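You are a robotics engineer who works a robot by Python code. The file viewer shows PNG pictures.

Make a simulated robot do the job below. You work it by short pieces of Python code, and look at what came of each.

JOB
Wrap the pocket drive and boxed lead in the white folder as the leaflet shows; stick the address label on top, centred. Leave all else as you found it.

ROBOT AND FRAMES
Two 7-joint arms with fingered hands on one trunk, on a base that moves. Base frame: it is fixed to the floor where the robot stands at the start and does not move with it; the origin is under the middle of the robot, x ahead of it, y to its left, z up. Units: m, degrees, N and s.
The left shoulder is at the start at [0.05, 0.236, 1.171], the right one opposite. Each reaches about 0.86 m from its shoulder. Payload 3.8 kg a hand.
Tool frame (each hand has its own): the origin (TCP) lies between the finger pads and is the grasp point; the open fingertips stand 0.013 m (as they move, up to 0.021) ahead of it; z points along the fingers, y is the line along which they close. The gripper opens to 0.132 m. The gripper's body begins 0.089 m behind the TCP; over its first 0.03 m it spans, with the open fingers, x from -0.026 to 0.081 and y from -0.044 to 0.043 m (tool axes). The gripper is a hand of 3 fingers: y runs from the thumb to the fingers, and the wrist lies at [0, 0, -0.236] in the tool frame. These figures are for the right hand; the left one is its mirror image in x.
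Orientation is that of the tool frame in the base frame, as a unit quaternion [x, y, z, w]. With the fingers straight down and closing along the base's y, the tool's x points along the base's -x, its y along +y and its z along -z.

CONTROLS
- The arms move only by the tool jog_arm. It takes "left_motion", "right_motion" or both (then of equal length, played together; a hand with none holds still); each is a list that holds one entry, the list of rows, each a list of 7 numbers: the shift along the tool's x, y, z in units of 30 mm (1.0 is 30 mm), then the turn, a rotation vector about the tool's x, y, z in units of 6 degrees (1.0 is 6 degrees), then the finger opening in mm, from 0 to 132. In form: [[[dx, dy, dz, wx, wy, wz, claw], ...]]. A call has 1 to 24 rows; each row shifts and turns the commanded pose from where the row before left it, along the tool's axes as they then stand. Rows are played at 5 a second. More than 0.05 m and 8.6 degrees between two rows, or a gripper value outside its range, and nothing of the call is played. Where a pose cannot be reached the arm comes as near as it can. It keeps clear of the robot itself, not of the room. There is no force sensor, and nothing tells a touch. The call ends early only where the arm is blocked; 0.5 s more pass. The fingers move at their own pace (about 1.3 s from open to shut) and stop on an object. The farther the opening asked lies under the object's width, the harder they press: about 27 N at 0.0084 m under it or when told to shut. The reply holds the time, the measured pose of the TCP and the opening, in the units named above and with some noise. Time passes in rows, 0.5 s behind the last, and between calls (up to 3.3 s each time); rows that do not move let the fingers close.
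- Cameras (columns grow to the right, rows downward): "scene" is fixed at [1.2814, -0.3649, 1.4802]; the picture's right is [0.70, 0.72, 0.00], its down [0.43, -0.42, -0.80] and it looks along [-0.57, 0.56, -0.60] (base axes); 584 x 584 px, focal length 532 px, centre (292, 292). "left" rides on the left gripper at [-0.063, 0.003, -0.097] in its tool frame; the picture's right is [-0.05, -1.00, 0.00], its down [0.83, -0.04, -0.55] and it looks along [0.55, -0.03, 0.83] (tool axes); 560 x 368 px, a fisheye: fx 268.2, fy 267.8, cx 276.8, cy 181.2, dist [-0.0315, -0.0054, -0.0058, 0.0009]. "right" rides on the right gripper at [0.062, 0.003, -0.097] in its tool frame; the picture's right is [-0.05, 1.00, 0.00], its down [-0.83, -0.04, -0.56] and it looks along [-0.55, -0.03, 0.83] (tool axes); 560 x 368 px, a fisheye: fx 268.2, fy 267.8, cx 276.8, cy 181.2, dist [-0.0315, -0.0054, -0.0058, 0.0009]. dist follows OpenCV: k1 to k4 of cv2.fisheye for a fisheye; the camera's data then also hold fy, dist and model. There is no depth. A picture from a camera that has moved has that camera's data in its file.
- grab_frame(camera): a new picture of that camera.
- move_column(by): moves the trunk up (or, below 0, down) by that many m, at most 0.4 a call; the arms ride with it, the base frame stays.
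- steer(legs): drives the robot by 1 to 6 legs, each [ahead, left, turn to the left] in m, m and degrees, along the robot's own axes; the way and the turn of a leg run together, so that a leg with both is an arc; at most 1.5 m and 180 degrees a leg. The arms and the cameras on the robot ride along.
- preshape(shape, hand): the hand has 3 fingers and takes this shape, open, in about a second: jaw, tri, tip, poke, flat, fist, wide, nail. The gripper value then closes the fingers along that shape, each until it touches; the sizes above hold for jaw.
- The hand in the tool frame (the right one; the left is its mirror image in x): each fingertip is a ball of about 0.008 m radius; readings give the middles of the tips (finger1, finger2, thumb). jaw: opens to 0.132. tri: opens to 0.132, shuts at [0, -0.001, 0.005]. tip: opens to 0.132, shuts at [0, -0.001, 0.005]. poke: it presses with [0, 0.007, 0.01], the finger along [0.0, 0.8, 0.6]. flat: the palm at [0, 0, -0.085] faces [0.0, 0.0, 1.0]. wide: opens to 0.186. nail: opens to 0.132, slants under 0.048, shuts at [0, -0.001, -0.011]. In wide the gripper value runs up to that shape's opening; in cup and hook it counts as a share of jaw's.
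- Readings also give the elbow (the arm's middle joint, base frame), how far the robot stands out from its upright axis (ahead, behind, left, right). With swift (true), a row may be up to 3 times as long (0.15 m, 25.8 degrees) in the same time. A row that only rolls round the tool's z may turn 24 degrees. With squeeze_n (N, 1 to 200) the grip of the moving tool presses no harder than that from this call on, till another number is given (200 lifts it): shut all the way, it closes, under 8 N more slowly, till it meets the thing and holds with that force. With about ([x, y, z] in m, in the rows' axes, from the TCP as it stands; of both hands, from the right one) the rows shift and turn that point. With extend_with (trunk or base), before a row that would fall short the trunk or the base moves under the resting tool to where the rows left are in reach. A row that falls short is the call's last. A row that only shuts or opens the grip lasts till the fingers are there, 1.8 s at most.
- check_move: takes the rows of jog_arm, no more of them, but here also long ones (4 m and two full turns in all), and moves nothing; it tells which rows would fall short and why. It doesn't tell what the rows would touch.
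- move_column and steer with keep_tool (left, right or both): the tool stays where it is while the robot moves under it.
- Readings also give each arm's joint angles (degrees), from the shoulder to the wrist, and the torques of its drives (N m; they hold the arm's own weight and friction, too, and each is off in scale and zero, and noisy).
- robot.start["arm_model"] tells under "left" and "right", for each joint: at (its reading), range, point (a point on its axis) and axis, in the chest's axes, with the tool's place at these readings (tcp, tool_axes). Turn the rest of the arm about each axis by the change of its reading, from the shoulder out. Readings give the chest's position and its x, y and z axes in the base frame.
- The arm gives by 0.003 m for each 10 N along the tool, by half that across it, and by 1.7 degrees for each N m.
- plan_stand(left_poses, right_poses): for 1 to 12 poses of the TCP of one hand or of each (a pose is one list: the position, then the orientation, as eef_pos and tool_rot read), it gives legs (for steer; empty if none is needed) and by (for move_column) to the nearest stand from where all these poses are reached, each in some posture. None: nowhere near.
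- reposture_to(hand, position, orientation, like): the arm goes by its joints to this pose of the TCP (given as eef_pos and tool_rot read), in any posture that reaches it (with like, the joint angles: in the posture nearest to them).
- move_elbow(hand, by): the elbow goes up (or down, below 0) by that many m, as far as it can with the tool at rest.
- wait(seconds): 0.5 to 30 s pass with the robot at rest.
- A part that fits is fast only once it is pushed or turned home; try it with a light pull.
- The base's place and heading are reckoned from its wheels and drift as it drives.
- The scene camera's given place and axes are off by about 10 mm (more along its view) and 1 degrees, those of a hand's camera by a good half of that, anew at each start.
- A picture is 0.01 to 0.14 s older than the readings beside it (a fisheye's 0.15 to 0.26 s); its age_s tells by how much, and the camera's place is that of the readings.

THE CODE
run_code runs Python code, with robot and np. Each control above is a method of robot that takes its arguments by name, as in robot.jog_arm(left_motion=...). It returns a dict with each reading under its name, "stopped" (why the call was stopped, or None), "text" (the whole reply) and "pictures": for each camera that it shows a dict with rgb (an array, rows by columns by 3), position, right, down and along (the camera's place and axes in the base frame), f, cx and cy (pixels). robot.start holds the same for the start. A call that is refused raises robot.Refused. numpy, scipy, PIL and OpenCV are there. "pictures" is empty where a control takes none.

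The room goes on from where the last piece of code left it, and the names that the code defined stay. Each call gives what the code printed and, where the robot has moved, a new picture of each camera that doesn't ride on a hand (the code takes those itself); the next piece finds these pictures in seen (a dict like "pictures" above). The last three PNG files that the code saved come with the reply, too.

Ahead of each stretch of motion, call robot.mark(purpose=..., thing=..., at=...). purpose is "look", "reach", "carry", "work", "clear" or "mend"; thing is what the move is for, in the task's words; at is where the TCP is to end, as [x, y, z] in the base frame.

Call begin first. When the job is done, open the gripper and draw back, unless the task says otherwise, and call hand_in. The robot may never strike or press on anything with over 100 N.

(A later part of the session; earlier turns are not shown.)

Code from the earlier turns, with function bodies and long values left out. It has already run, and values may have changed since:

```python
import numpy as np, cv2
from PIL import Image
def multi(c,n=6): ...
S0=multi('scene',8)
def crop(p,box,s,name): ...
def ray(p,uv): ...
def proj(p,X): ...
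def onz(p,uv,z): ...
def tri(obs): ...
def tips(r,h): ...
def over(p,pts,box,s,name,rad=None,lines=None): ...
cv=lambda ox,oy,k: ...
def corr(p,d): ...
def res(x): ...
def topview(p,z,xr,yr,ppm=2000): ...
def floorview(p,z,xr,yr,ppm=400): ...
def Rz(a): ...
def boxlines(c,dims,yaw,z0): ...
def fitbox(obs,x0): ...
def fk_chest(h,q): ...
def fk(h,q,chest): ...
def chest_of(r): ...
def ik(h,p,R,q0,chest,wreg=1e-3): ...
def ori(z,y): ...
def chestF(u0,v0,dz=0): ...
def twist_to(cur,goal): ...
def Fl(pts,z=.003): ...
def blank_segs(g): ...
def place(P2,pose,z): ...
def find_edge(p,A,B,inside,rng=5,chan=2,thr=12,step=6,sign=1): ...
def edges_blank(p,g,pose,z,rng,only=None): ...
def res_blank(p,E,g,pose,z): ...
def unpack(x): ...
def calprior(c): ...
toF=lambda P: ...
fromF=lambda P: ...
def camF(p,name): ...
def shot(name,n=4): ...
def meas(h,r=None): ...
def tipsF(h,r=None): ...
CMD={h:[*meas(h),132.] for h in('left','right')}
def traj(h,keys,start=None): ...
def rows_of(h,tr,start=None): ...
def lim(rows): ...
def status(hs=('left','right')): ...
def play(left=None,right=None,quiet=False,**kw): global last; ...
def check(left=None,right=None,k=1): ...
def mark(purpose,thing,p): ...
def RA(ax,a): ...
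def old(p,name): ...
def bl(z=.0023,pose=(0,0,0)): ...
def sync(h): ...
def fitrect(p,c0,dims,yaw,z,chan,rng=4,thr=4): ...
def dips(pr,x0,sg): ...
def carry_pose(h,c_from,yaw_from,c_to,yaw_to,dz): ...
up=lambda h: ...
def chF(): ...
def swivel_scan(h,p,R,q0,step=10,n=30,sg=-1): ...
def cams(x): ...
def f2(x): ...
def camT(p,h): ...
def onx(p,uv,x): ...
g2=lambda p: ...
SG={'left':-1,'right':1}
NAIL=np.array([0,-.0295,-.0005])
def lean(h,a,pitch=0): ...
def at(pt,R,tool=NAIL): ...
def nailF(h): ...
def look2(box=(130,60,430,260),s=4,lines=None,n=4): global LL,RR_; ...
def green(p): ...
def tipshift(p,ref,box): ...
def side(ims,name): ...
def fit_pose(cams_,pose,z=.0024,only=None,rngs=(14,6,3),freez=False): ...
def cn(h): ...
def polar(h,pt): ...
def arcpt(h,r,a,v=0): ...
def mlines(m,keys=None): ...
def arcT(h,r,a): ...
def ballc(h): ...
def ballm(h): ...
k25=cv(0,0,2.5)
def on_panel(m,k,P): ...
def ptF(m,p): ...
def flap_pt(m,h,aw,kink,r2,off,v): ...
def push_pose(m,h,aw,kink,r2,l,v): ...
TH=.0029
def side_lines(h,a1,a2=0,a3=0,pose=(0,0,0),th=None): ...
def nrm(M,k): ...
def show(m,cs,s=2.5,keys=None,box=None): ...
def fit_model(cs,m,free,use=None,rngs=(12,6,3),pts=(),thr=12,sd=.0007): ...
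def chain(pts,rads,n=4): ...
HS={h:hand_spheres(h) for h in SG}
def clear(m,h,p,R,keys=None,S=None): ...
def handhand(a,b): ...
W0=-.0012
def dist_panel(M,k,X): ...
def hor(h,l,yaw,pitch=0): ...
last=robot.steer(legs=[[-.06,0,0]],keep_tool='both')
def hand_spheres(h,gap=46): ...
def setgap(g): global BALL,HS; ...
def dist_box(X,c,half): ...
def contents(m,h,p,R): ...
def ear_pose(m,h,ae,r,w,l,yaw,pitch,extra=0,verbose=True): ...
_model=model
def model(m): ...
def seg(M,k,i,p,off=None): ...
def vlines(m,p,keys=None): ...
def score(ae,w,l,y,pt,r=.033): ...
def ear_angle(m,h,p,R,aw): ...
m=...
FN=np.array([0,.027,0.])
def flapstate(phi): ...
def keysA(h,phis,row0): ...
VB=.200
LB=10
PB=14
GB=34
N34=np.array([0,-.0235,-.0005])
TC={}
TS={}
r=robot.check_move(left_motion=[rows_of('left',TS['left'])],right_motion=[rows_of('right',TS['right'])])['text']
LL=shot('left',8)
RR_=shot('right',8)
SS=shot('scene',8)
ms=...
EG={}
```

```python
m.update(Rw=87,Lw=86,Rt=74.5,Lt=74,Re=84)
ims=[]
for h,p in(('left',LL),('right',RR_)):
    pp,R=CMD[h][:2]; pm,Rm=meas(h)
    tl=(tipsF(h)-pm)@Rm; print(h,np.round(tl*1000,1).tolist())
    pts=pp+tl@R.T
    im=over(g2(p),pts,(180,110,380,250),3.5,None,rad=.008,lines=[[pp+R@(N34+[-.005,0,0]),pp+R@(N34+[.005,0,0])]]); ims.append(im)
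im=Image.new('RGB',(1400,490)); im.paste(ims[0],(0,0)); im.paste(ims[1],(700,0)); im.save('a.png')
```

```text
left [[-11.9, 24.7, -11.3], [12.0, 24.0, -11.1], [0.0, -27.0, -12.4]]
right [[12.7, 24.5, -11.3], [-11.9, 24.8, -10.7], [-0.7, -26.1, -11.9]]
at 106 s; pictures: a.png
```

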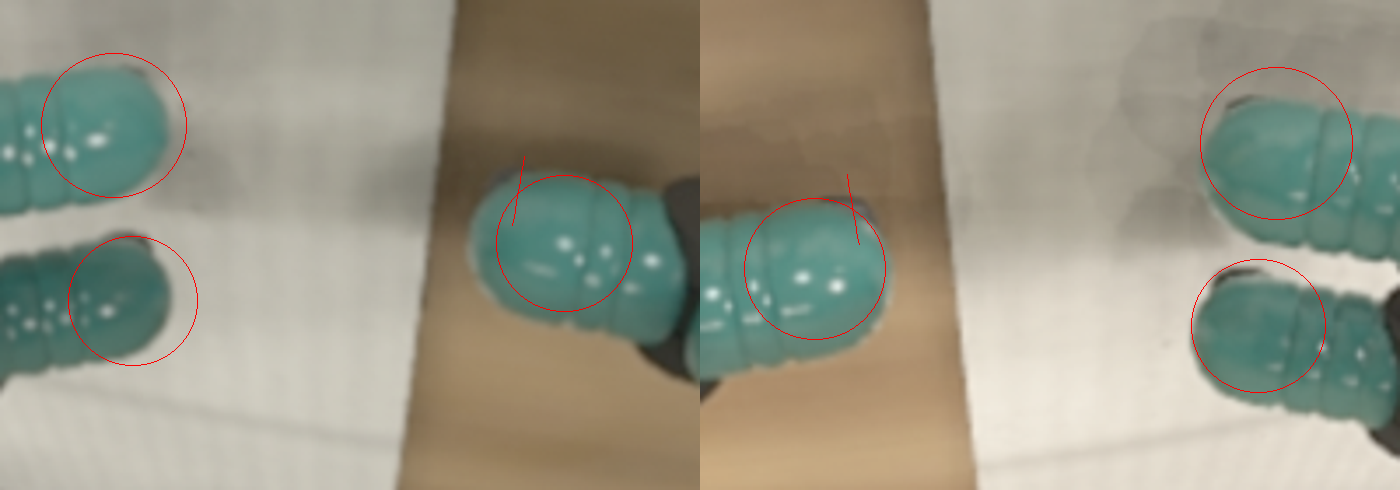

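```python
m['u']=-.0405
tq0={h:np.array(last[h+'_joint torques']) for h in SG}
TS={}
for h in SG:
    s=SG[h]; R4=hor(h,LB,0,PB)
    TS[h]=traj(h,[(3,at(ptF(m,[s*.1025,VB,-.0068]),R4,N34),R4,GB),(6,at(ptF(m,[s*.0932,VB,-.0068]),R4,N34),R4,GB)])
mark('reach','side edges of the lid of the white folder',TS['right'][-1][0])
play(TS['left'],TS['right'])
def jac(h):
    q=np.array(last[h+'_joint angles'],float); ch=chF(); p0,R0_,_=fk(h,q,ch); J=[]
    for i in range(7):
        d=q.copy(); d[i]+=.1; p,R,_=fk(h,d,ch); J.append((p-p0)/np.radians(.1))
    return np.array(J)
for h in SG:
    dt=np.array(last[h+'_joint torques'])-tq0[h]; J=jac(h); w=np.array([.3,.3,.4,.5,2,2,2])
    print(h,np.round(dt,2),'force by hand',np.round(np.linalg.lstsq(J*w[:,None],dt*w,rcond=None)[0],1))
    pm,Rm=meas(h); print(np.round((tipsF(h)-pm)@Rm*1000,1).tolist())
LL=shot('left'); RR_=shot('right')
im=Image.new('RGB',(1400,490))
for i,p in enumerate((LL,RR_)): im.paste(Image.fromarray(g2(p)['rgb']).crop((180,110,380,250)).resize((700,490),Image.BICUBIC),(700*i,0))
im.save('a.png')
```

```text
["left joints allow a turn about the tool's z of: [120.0, -270.0]", "right joints allow a turn about the tool's z of: [220.0, -120.0]"]
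t 107.9 chest [   9. -447.  355.]
left TCP [-110.1  205.9    1.3] err [-2.2 -2.1  4.6] [0.2 0.5 0.1] gap 0.0353 q [72.1, 29.9, -41.3, 58.1, 56.4, -76.2, -58.4] elb [-294. -111.  227.]
    tips [[-87.8, 190.4, 13.1], [-88.1, 213.6, 18.7], [-140.4, 205.0, 8.3]] tq [10.13, 1.78, 2.51, 2.79, 0.98, 0.38, 0.1]
right TCP [ 36.4 206.4  -0.2] err [4.4 0.1 3.1] [-0.1 -0.4 -0.3] gap 0.0352 q [91.9, 20.0, -79.3, 42.0, 85.3, -60.1, -50.1] elb [236. -90. 295.]
    tips [[13.0, 191.5, 10.7], [13.9, 214.8, 16.9], [65.6, 204.2, 6.9]] tq [11.87, 0.4, 2.6, 2.77, 0.68, 1.46, -0.08]
left [-2.3  -7.51 -1.54  0.33  1.04  0.08  0.13] force by hand [ 6.  -0.5 -7.2]
[[-11.9, 24.7, -11.3], [12.0, 24.0, -11.1], [0.4, -28.7, -12.0]]
right [-2.32 -5.34 -0.49  1.62  0.61  1.05  0.  ] force by hand [-6.9  3.6 -8.4]
[[12.2, 25.2, -10.2], [-11.9, 24.8, -10.7], [-0.1, -27.6, -12.0]]
at 108 s; pictures: scene, a.png
```

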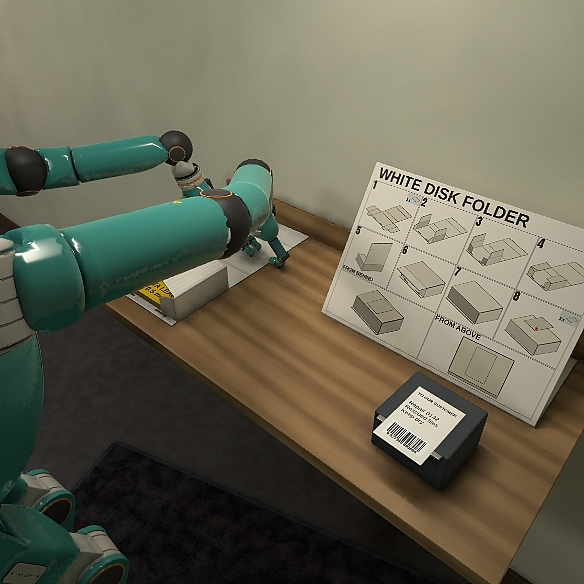

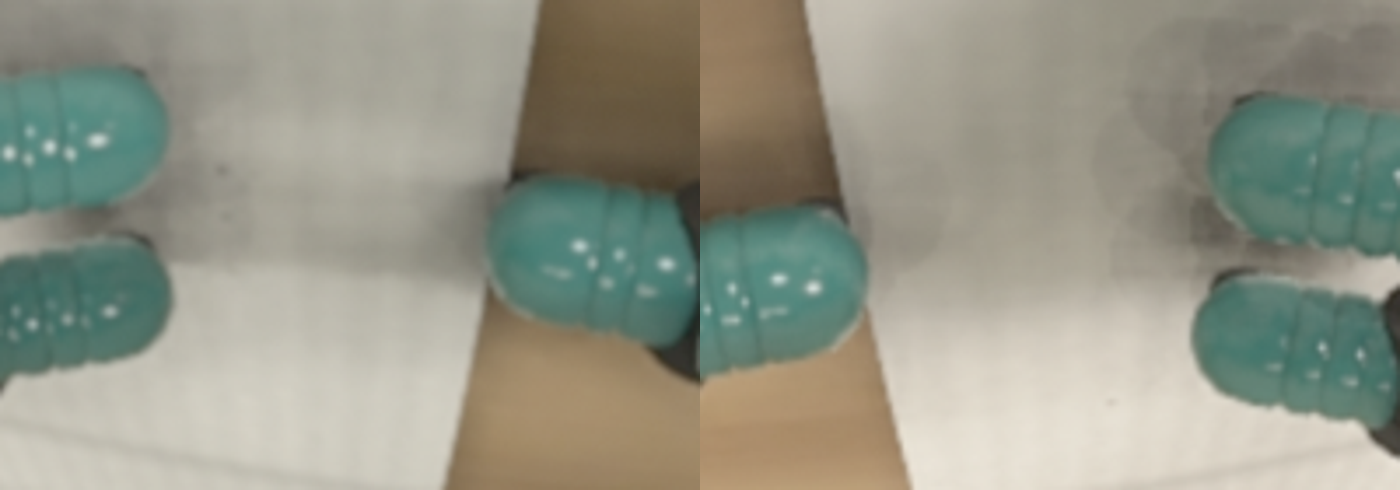

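```python
def spring(a): return a if a<18 else 18+.225*(a-18)
def chain_pt(m,al,be,ga,L,off=0,u=0):
    """point on back/lid/flap strip, L from the back crease; off toward the outer side"""
    P=np.array([.071,W0]); a=0
    for ang,l in((al,.0624),(be,.1418),(ga,9)):
        a+=np.radians(ang); d=np.array([np.cos(a),np.sin(a)])
        if L<=l: P=P+L*d+off*np.array([d[1],-d[0]]); break
        P=P+l*d; L-=l
    return ptF(m,[u,P[0],P[1]])
TL={}
for h in SG:
    s=SG[h]; K=[]
    for row,al in((2,2.5),(4,11),(6,23),(8,36),(11,52)):
        be=.52*spring(al); R=hor(h,np.interp(al,[0,11,52],[10,14,24]),0,np.interp(al+be,[0,16,65],[14,17,48]))
        K.append((row,at(chain_pt(m,al,be,0,VB-.071,.0016,s*.0928),R,N34),R,GB))
    TL[h]=traj(h,K)
for i in range(11):
    al=np.interp(i+1,[0,2,4,6,8,11],[0,2.5,11,23,36,52]); mm=dict(m,back=al,lid=.52*spring(al))
    print(i+1,[clear(mm,h,*TL[h][i][:2],['lid',h[0].upper()+'t'],HS[h][12:]) for h in SG],handhand(TL['left'][i],TL['right'][i]))
r=robot.check_move(left_motion=[rows_of('left',TL['left'])],right_motion=[rows_of('right',TL['right'])])['text']; print(r)
```

```text
1 [{'lid': (1.5, 0), 'Lt': (29.5, 33), 'desk': (4.8, 0)}, {'lid': (1.5, 0), 'Rt': (29.6, 33), 'desk': (4.8, 0)}] 22.7
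2 [{'lid': (6.1, 0), 'Lt': (31.7, 33), 'desk': (12.5, 0)}, {'lid': (6.1, 0), 'Rt': (31.9, 33), 'desk': (12.5, 0)}] 23.9
3 [{'lid': (7.0, 0), 'Lt': (34.8, 33), 'desk': (23.7, 0)}, {'lid': (7.0, 0), 'Rt': (35.1, 33), 'desk': (23.7, 0)}] 26.8
4 [{'lid': (11.0, 0), 'Lt': (39.1, 33), 'desk': (37.9, 0)}, {'lid': (11.0, 0), 'Rt': (39.6, 33), 'desk': (37.9, 0)}] 31.4
5 [{'lid': (9.7, 12), 'Lt': (39.5, 33), 'desk': (52.3, 0)}, {'lid': (9.7, 12), 'Rt': (40.2, 33), 'desk': (52.3, 0)}] 35.4
6 [{'lid': (12.1, 12), 'Lt': (39.3, 33), 'desk': (66.1, 0)}, {'lid': (12.1, 12), 'Rt': (40.0, 33), 'desk': (66.1, 0)}] 38.9
7 [{'lid': (13.1, 12), 'Lt': (42.6, 33), 'desk': (78.9, 0)}, {'lid': (13.1, 12), 'Rt': (43.5, 33), 'desk': (78.9, 0)}] 43.2
8 [{'lid': (13.0, 12), 'Lt': (46.2, 33), 'desk': (89.7, 0)}, {'lid': (13.0, 12), 'Rt': (47.0, 33), 'desk': (89.7, 0)}] 47.4
9 [{'lid': (16.5, 12), 'Lt': (48.0, 33), 'desk': (99.0, 0)}, {'lid': (16.5, 12), 'Rt': (48.7, 33), 'desk': (99.0, 0)}] 51.9
10 [{'lid': (19.3, 12), 'Lt': (48.9, 33), 'desk': (107.0, 0)}, {'lid': (19.3, 12), 'Rt': (49.5, 33), 'desk': (107.0, 0)}] 56.2
11 [{'lid': (13.5, 12), 'Lt': (49.0, 33), 'desk': (109.3, 33)}, {'lid': (13.5, 12), 'Rt': (49.7, 33), 'desk': (109.3, 33)}] 58.0
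every row is in reach
left fingertips at the last pose, as now bent (base frame): [[0.404, 0.177, 0.921], [0.402, 0.193, 0.938], [0.352, 0.195, 0.916]]
right fingertips at the last pose, as now bent (base frame): [[0.509, 0.191, 0.92], [0.507, 0.207, 0.939], [0.555, 0.219, 0.916]]
at 108 s; pictures: scene
```

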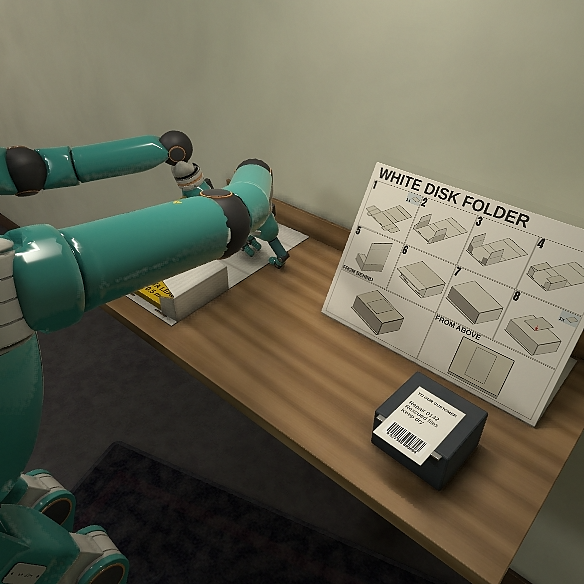

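```python
for h in SG: TL[h]=[(p+np.array([0,-.002*min(1,(i+1)/2),0]),R,c) for i,(p,R,c) in enumerate(TL[h])]
mark('work','back wall and lid of the white folder',TL['right'][-1][0])
play(TL['left'],TL['right'])
LL=shot('left',2); RR_=shot('right',2); SS=shot('scene',3)
mm=dict(m,back=52,lid=13,v=m['v']-.002)
show(mm,[LL,RR_,SS])
```

```text
["left joints allow a turn about the tool's z of: [250.0, -220.0]", "right joints allow a turn about the tool's z of: [260.0, -260.0]"]
t 110.6 chest [   7. -444.  356.]
left TCP [-114.8  138.8  112.8] err [-4.8 -0.  -1.1] [-0.2  0.5  0.8] gap 0.0348 q [47.5, 48.7, -30.2, 112.3, 39.9, -60.1, -44.2] elb [-426. -212.  181.]
    tips [[-96.8, 115.7, 117.5], [-97.2, 132.1, 134.9], [-144.1, 138.7, 112.8]] tq [10.12, 3.73, 4.32, 4.67, 0.58, 1.81, -0.1]
right TCP [ 37.5 139.4 113.9] err [ 5.2  2.4 -0. ] [-0.2 -0.5 -0.9] gap 0.034 q [84.9, 50.0, -77.7, 107.5, 31.6, -49.6, -2.7] elb [ 405. -127.  319.]
    tips [[18.0, 117.2, 117.8], [18.8, 133.2, 135.9], [66.4, 138.5, 114.3]] tq [12.43, -0.16, 6.33, 5.35, -0.22, 2.54, -0.06]
at 111 s; pictures: scene, a.png, b.png, c.png
```

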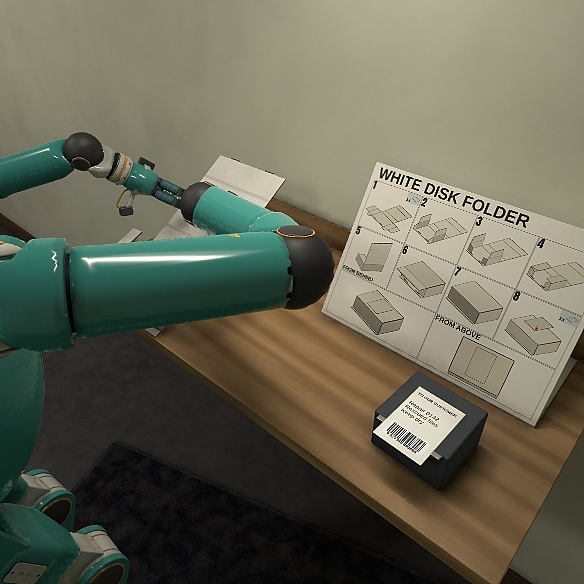

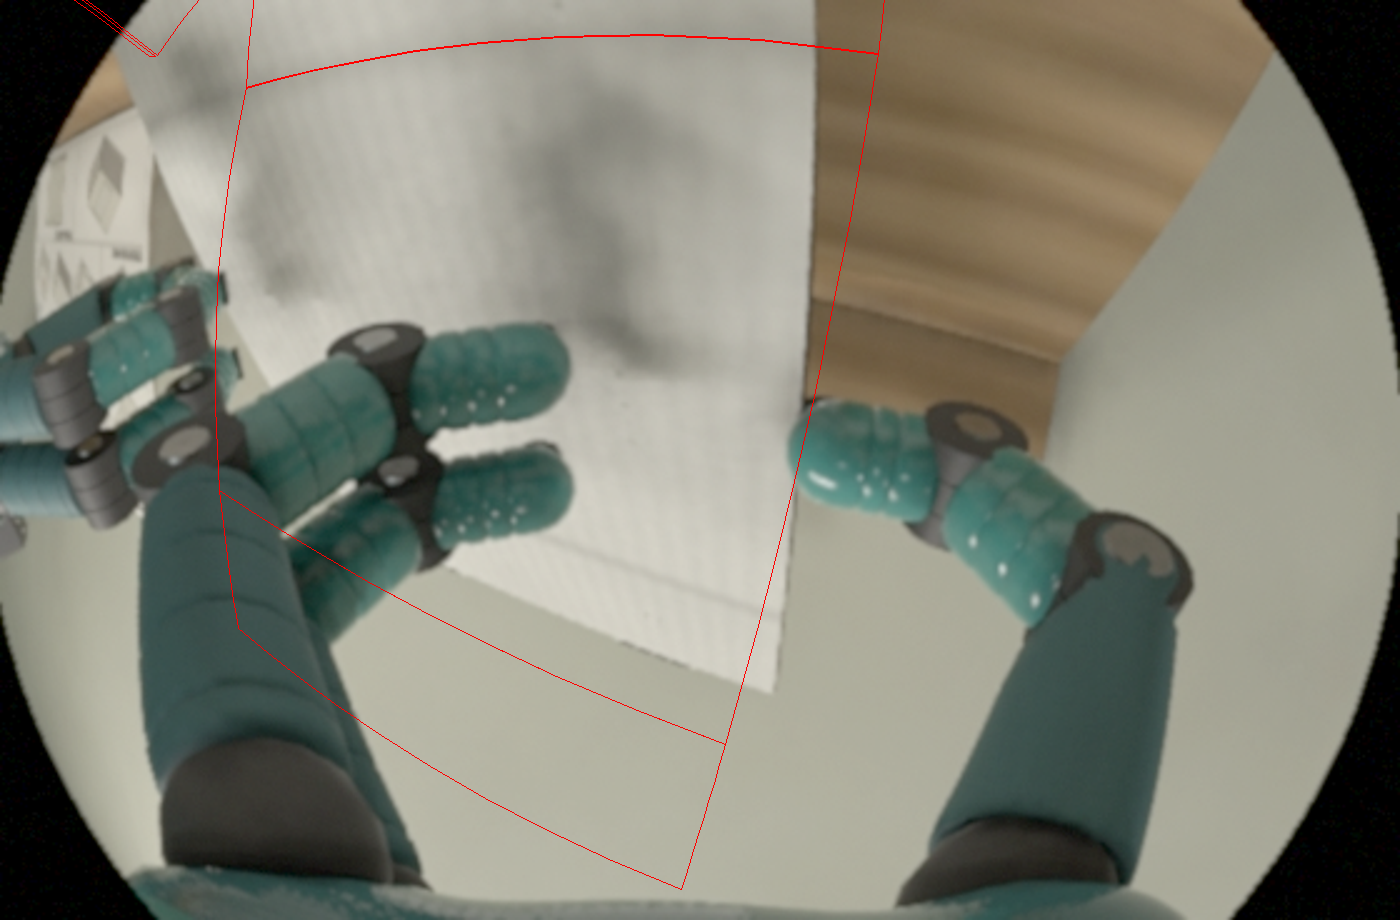

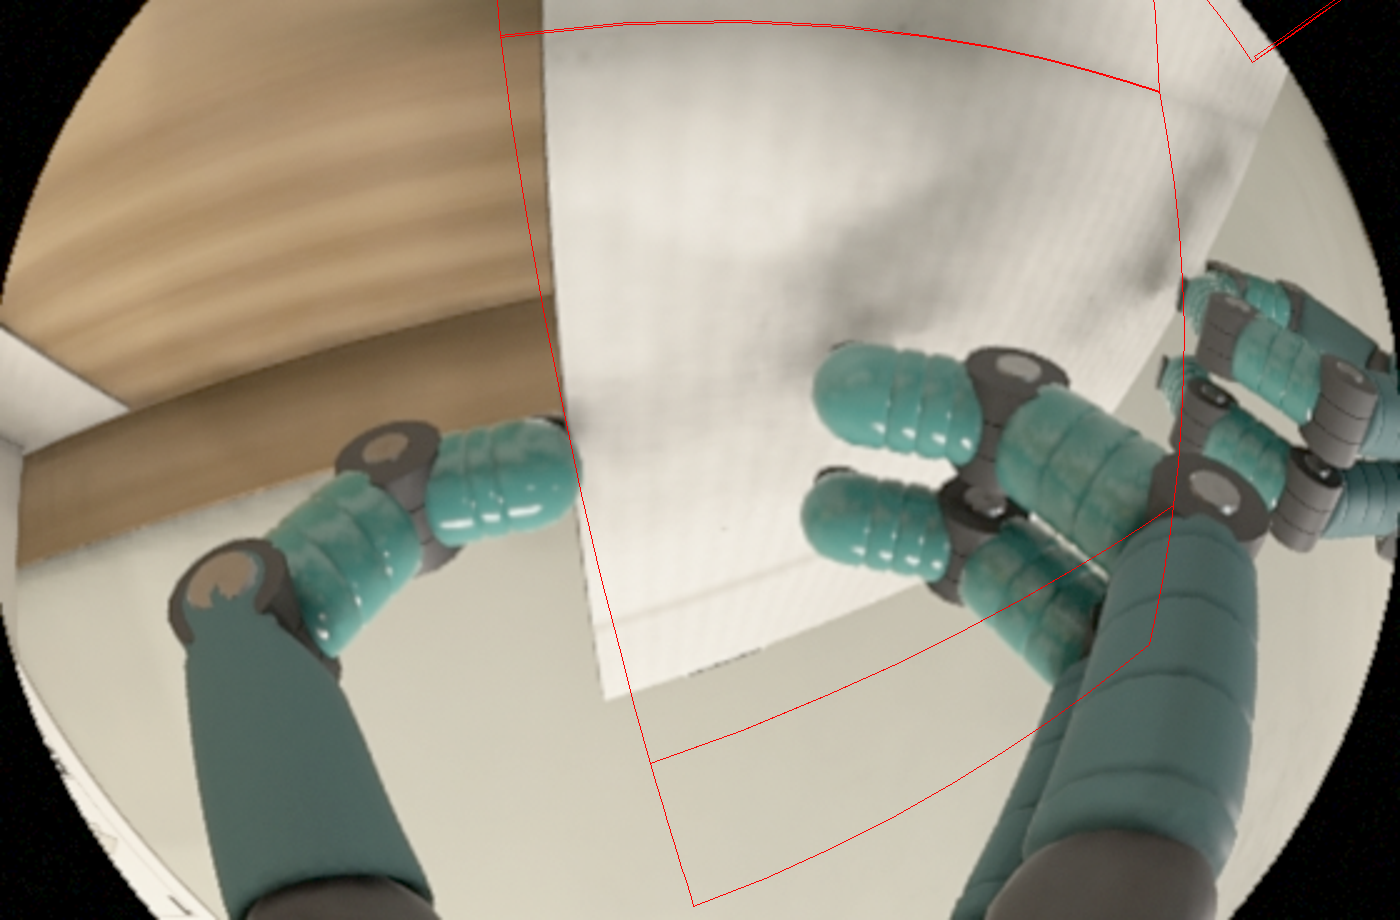

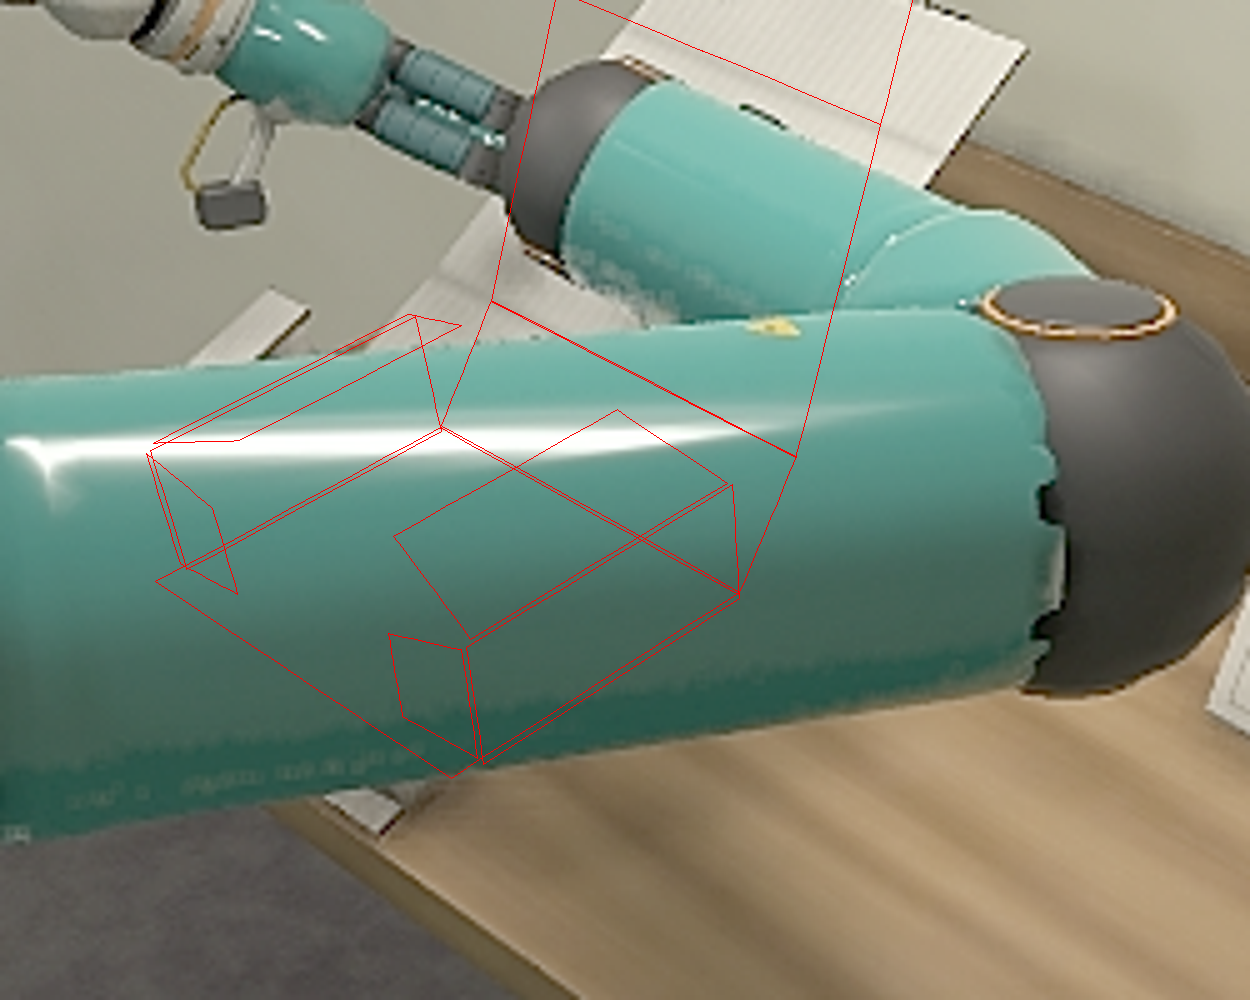

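```python
_model0=_model
def model(m):
    t=m.get('tilt',0); m0=dict(m,u=0,v=0,yaw=0); o=_model0(m0)
    o['slots']=np.array([[-.069,-.0707,W0],[-.0335,-.0707,W0],[.0335,-.0707,W0],[.069,-.0707,W0]])
    c=np.array([0,-.0815,W0-TH/2]); Rt=RA('x',t); Q=Rz(m['yaw'])
    return {k:((P-c)@Rt.T+c)@Q.T+[m['u'],m['v'],0] for k,P in o.items()}
LL=shot('left',4); RR_=shot('right',4); SS=shot('scene',6)
k5s=globals()['k5s']
mm=dict(m,v=m['v']-.032,tilt=15,back=20,lid=8,flap=0)
pts=[(2,'base',1,k5s(381,836)),(2,'flap',2,k5s(1028,46)),(2,'Lt',2,k5s(272,289)),(0,'flap',3,k25(775,692)),(1,'flap',2,k25(605,699))]
mf=fit_model([LL,RR_,SS],mm,['u','v','yaw','tilt','back','lid','flap','Lt'],use={},pts=pts,rngs=(0,))
mf=fit_model([LL,RR_,SS],mf,['u','v','yaw','tilt','back','lid','flap','Lt'],use={'back':[1,3],'lid':[1,3],'flap':[1,2,3]},pts=pts,rngs=(5,3))
show(mf,[LL,RR_,SS])
```

```text
{'u': -37.1, 'v': -32.0, 'yaw': 0.1, 'tilt': 22.2, 'back': 11.1, 'lid': -5.5, 'flap': -7.7, 'Lt': 62.2} n 27 res 0.21 [-0.3 -0.   0.2  0.7  0.1 -0.4 -0.1 -0.1  0.1]
{'u': -36.1, 'v': -33.2, 'yaw': 0.4, 'tilt': 21.6, 'back': 10.1, 'lid': -5.1, 'flap': -1.2, 'Lt': 60.0} n 174 res 0.24 [ 1.4  0.2 -0.4 -0.   0.2 -0.3 -1.2 -0.5  0.3]
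at 111 s; pictures: a.png, b.png, c.png
```

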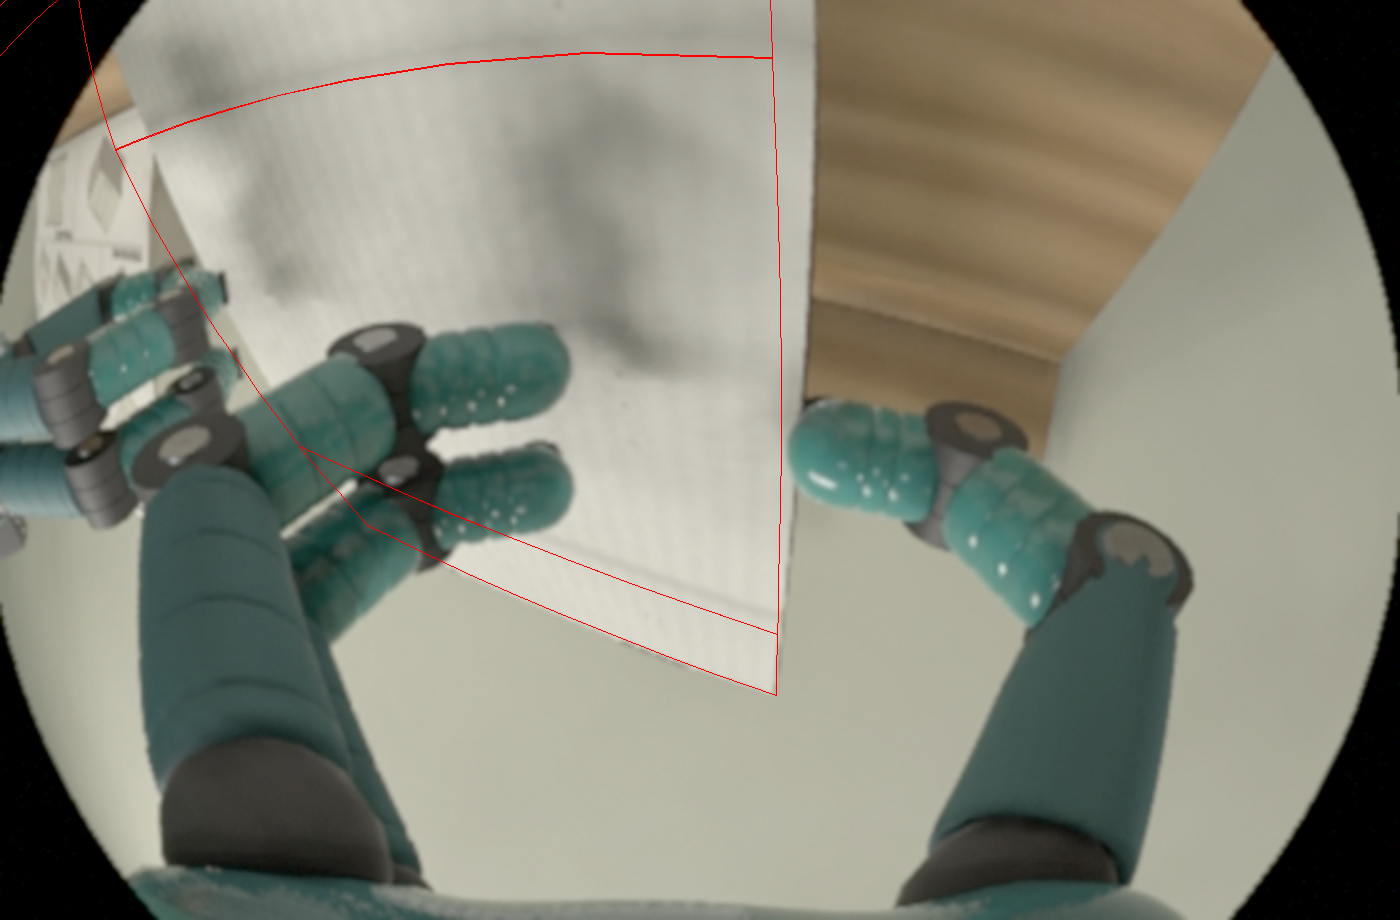

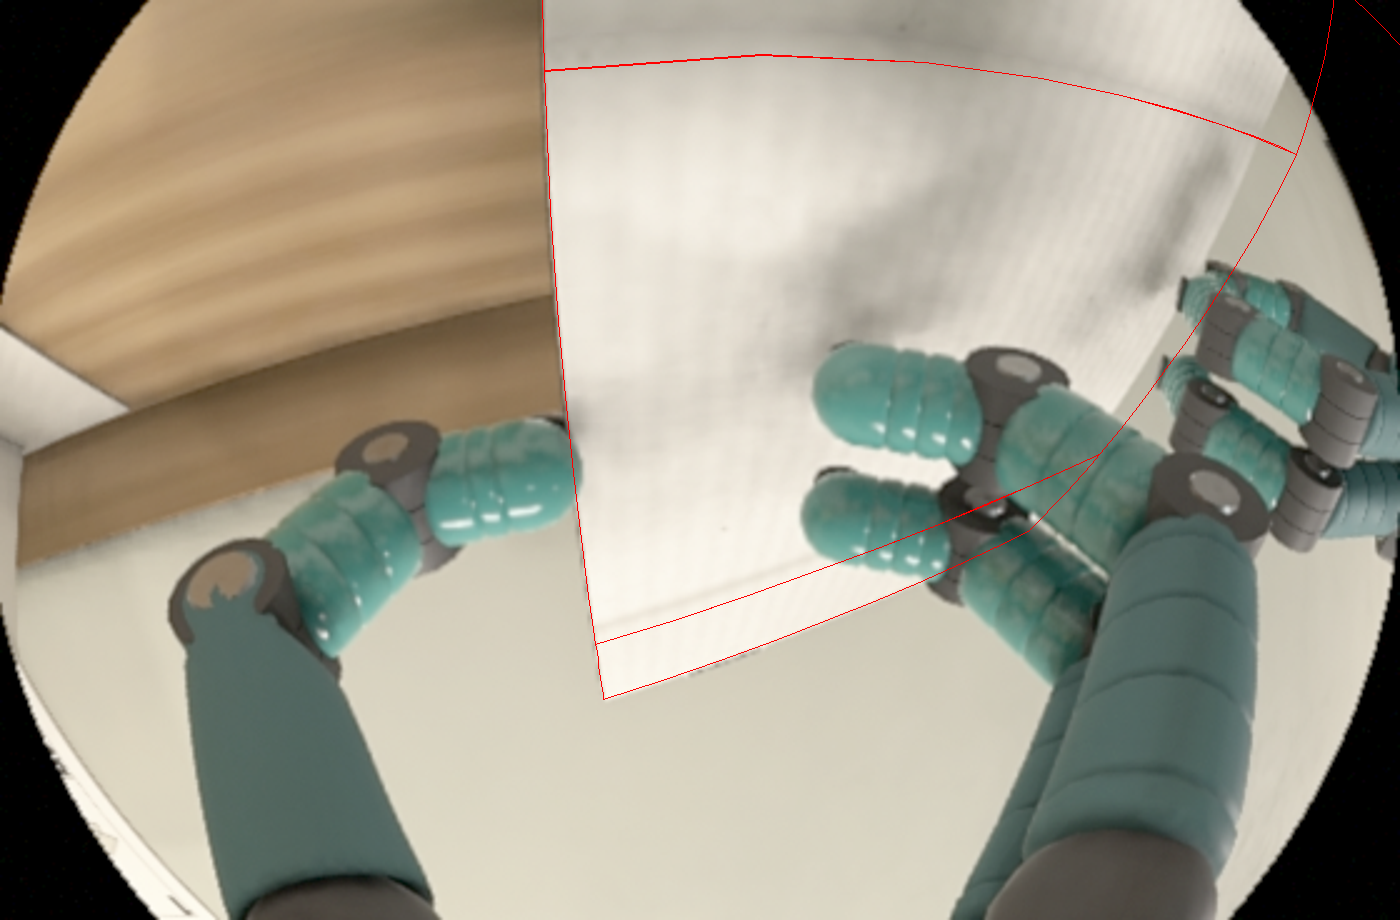

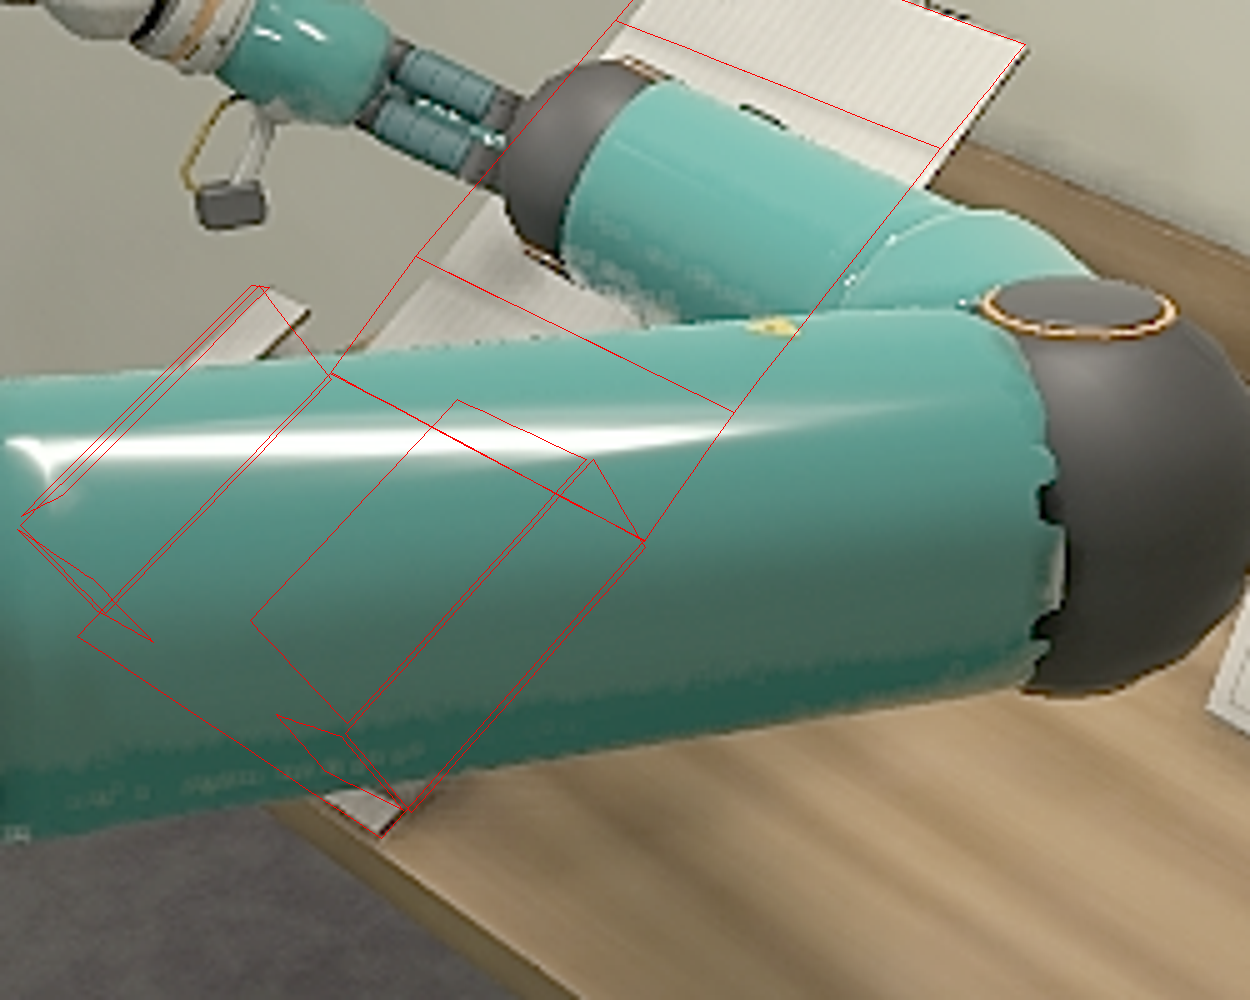

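```python
mm=dict(m,v=m['v']-.034,tilt=18,back=8,lid=3,flap=-1)
pts=[(2,'base',1,k5s(381,836)),(2,'flap',2,k5s(1028,46)),(2,'Lt',3,k5s(272,289)),(2,'Lt',2,k5s(311,313)),(0,'flap',3,k25(775,692)),(1,'flap',2,k25(605,699)),(0,'lid',3,k25(781,615)),(1,'lid',2,k25(594,625)),(0,'back',3,k25(816,40)),(1,'back',2,k25(542,48))]
mf=fit_model([LL,RR_,SS],mm,['u','v','yaw','tilt','back','lid','flap','Lt'],use={},pts=pts,rngs=(0,),sd=.0015)
mf=fit_model([LL,RR_,SS],mf,['u','v','yaw','tilt','back','lid','flap','Lt'],use={'back':[1,3],'lid':[1,3],'flap':[1,2,3]},pts=pts,rngs=(8,4,3),sd=.0015)
show(mf,[LL,RR_,SS])
crop(SS,(60,280,260,440),6,'c.png')
print(np.round(model(mf)['base']*1000,1), np.round(model(mf)['flap']*1000,1))
```

```text
{'u': -38.2, 'v': -30.2, 'yaw': -0.2, 'tilt': 18.6, 'back': 7.8, 'lid': 3.7, 'flap': 0.3, 'Lt': 72.8} n 37 res 0.21 [-0.5  0.5  0.3  1.5 -1.4 -0.3 -0.5  0.4  0.6]
{'u': -38.7, 'v': -30.6, 'yaw': -0.3, 'tilt': 18.8, 'back': 9.4, 'lid': 1.8, 'flap': 0.1, 'Lt': 73.1} n 232 res 0.15 [-0.3  1.3  0.2  1.1 -1.4  0.  -0.5  0.   0.9]
[[-135.6 -112.1   -1.3]
 [  57.4 -113.    -1.3]
 [  58.1   31.4   47.8]
 [-134.9   32.3   47.8]] [[-134.4  210.3  147.9]
 [  59.3  209.3  147.9]
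 [  59.6  261.5  178. ]
 [-134.2  262.4  178. ]]
at 111 s; pictures: a.png, b.png, c.png
```

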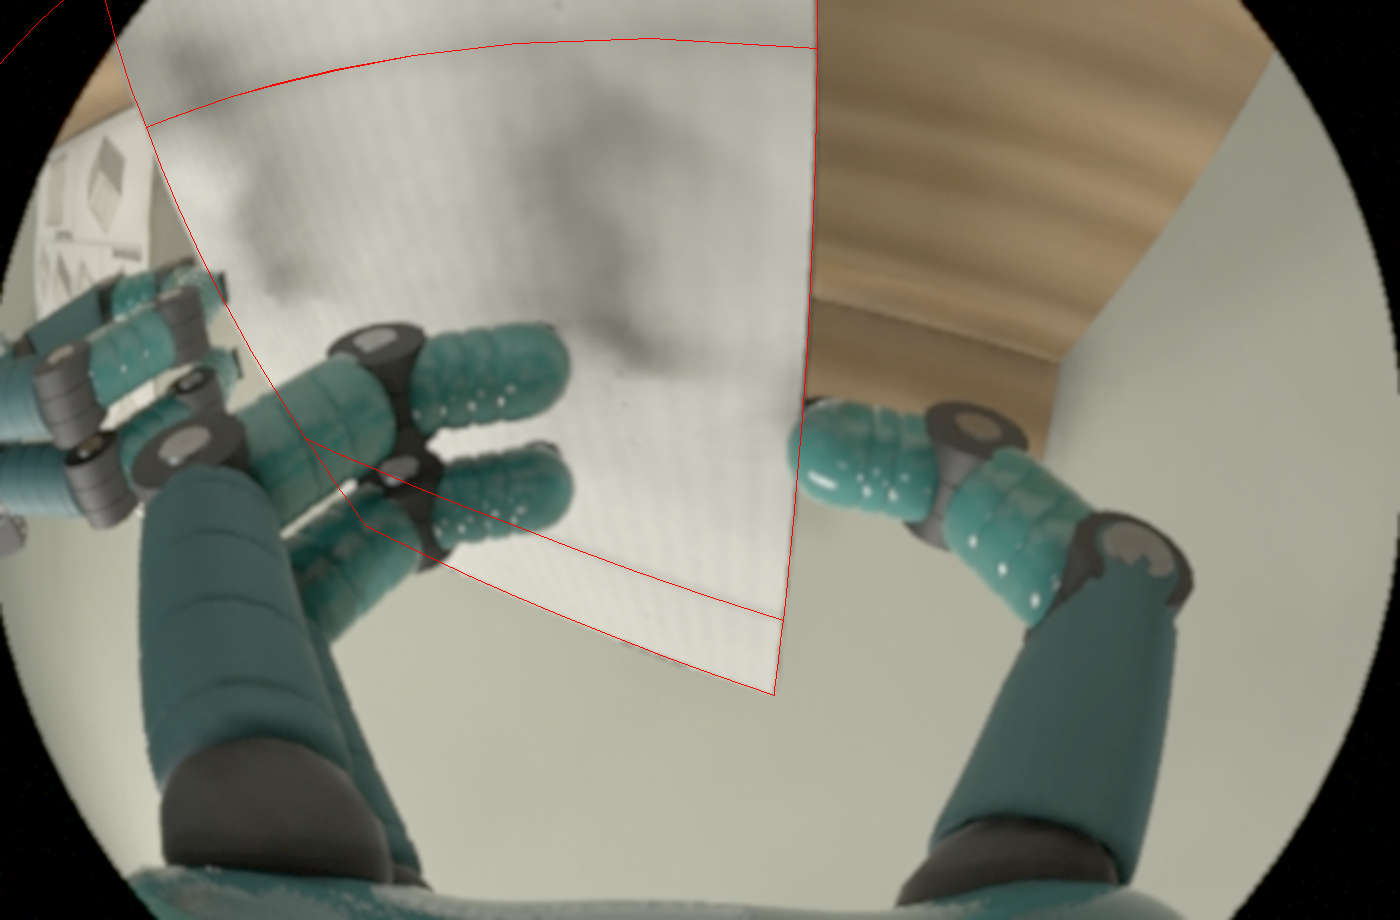

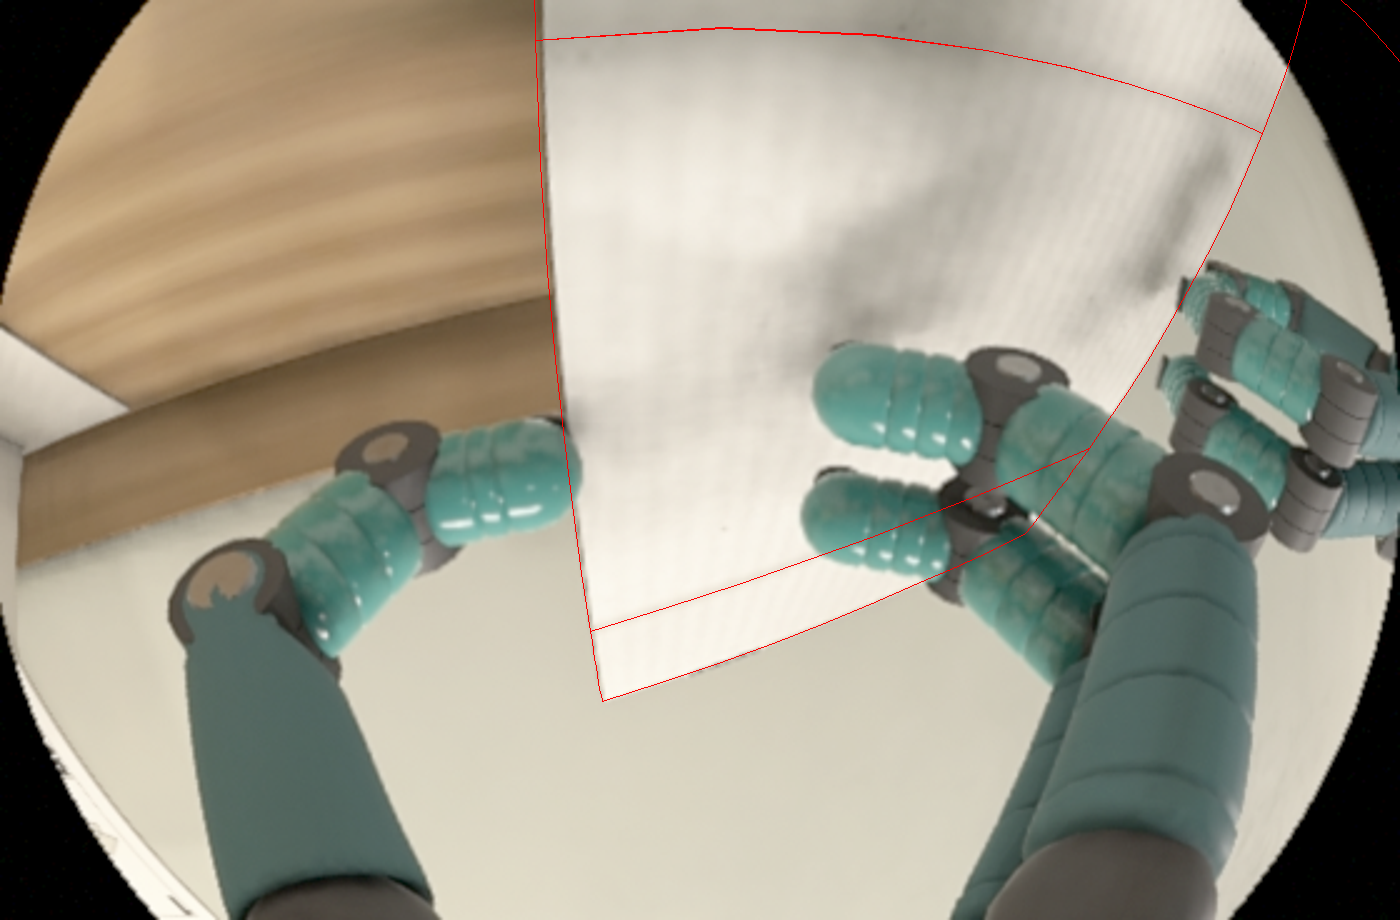

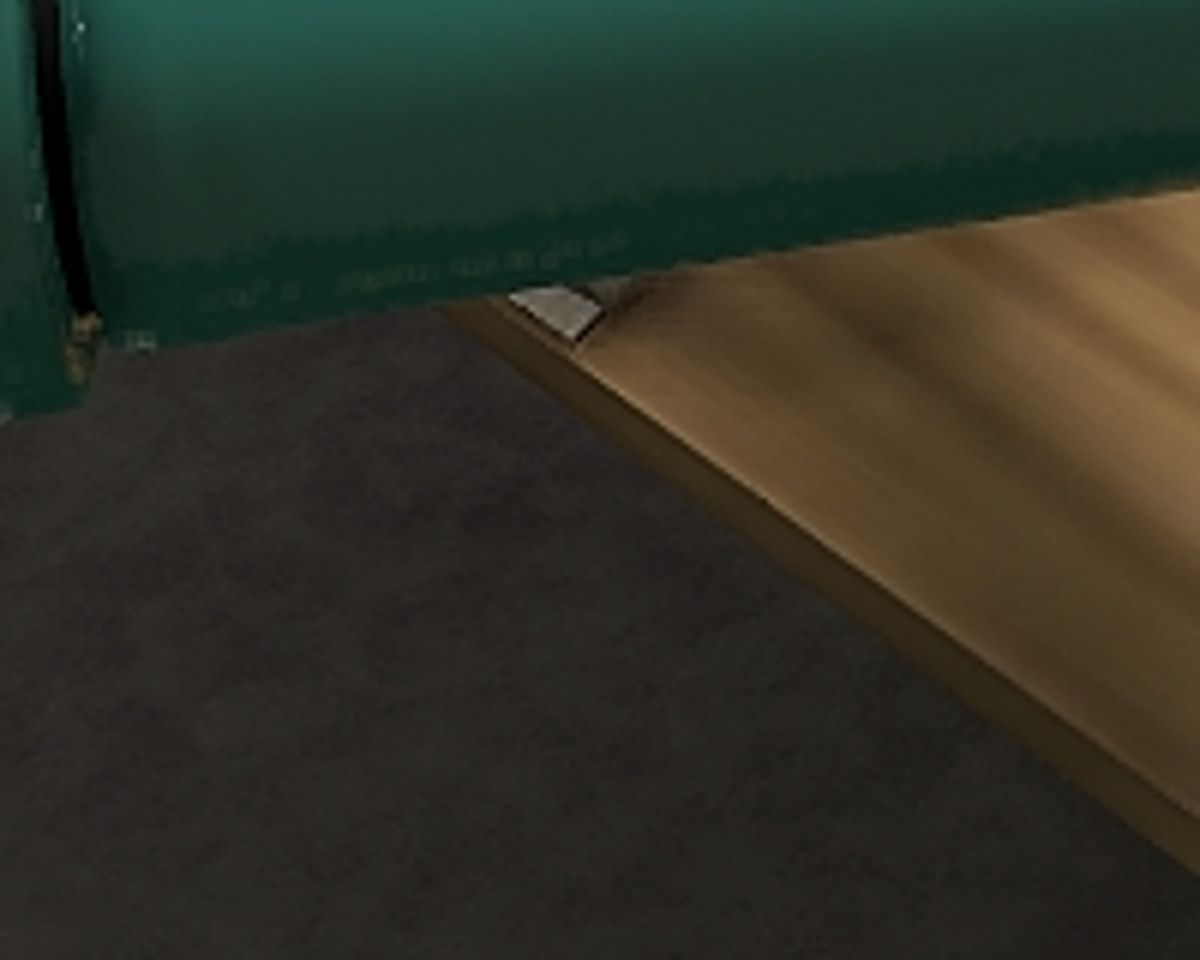

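```python
A=Image.fromarray(g2(LL)['rgb']).crop((310,100,450,220)).resize((700,600),Image.BICUBIC)
B=Image.fromarray(g2(RR_)['rgb']).crop((0,110,230,240)).resize((1380,780),Image.BICUBIC)
A.save('a.png'); B.save('b.png')
crop(S0,(215,165,275,225),14,'c.png')
def ray(p,uv):
    X=np.ravel(onz(p,np.array(uv,float),p['position'][2]-1e-3 )); d=X-p['position']; return d/np.linalg.norm(d)
for nm,p,L in(('L',LL,[(812,297),(1058,360)]),('R',RR_,[(550,296),(300,355),(130,412)])):
    print(nm,[np.round(np.ravel(onz(p,k25(*uv),-.0025))*1000,1).tolist() for uv in L])
```

```text
Traceback (most recent call last):
  File "code80", line 7, in ray
    X=np.ravel(onz(p,np.array(uv,float),p['position'][2]-1e-3 )); d=X-p['position']; return d/np.linalg.norm(d)
               ~~~^^^^^^^^^^^^^^^^^^^^^^^^^^^^^^^^^^^^^^^^^^^^^
  File "code3", line 27, in onz
    d=ray(p,uv); return p['position']+d*(z-p['position'][2])/d[2]
  File "code80", line 7, in ray
    X=np.ravel(onz(p,np.array(uv,float),p['position'][2]-1e-3 )); d=X-p['position']; return d/np.linalg.norm(d)
               ~~~^^^^^^^^^^^^^^^^^^^^^^^^^^^^^^^^^^^^^^^^^^^^^
  File "code3", line 27, in onz
    d=ray(p,uv); return p['position']+d*(z-p['position'][2])/d[2]
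RecursionError: maximum recursion depth exceeded
at 111 s; pictures: a.png, b.png, c.png
```

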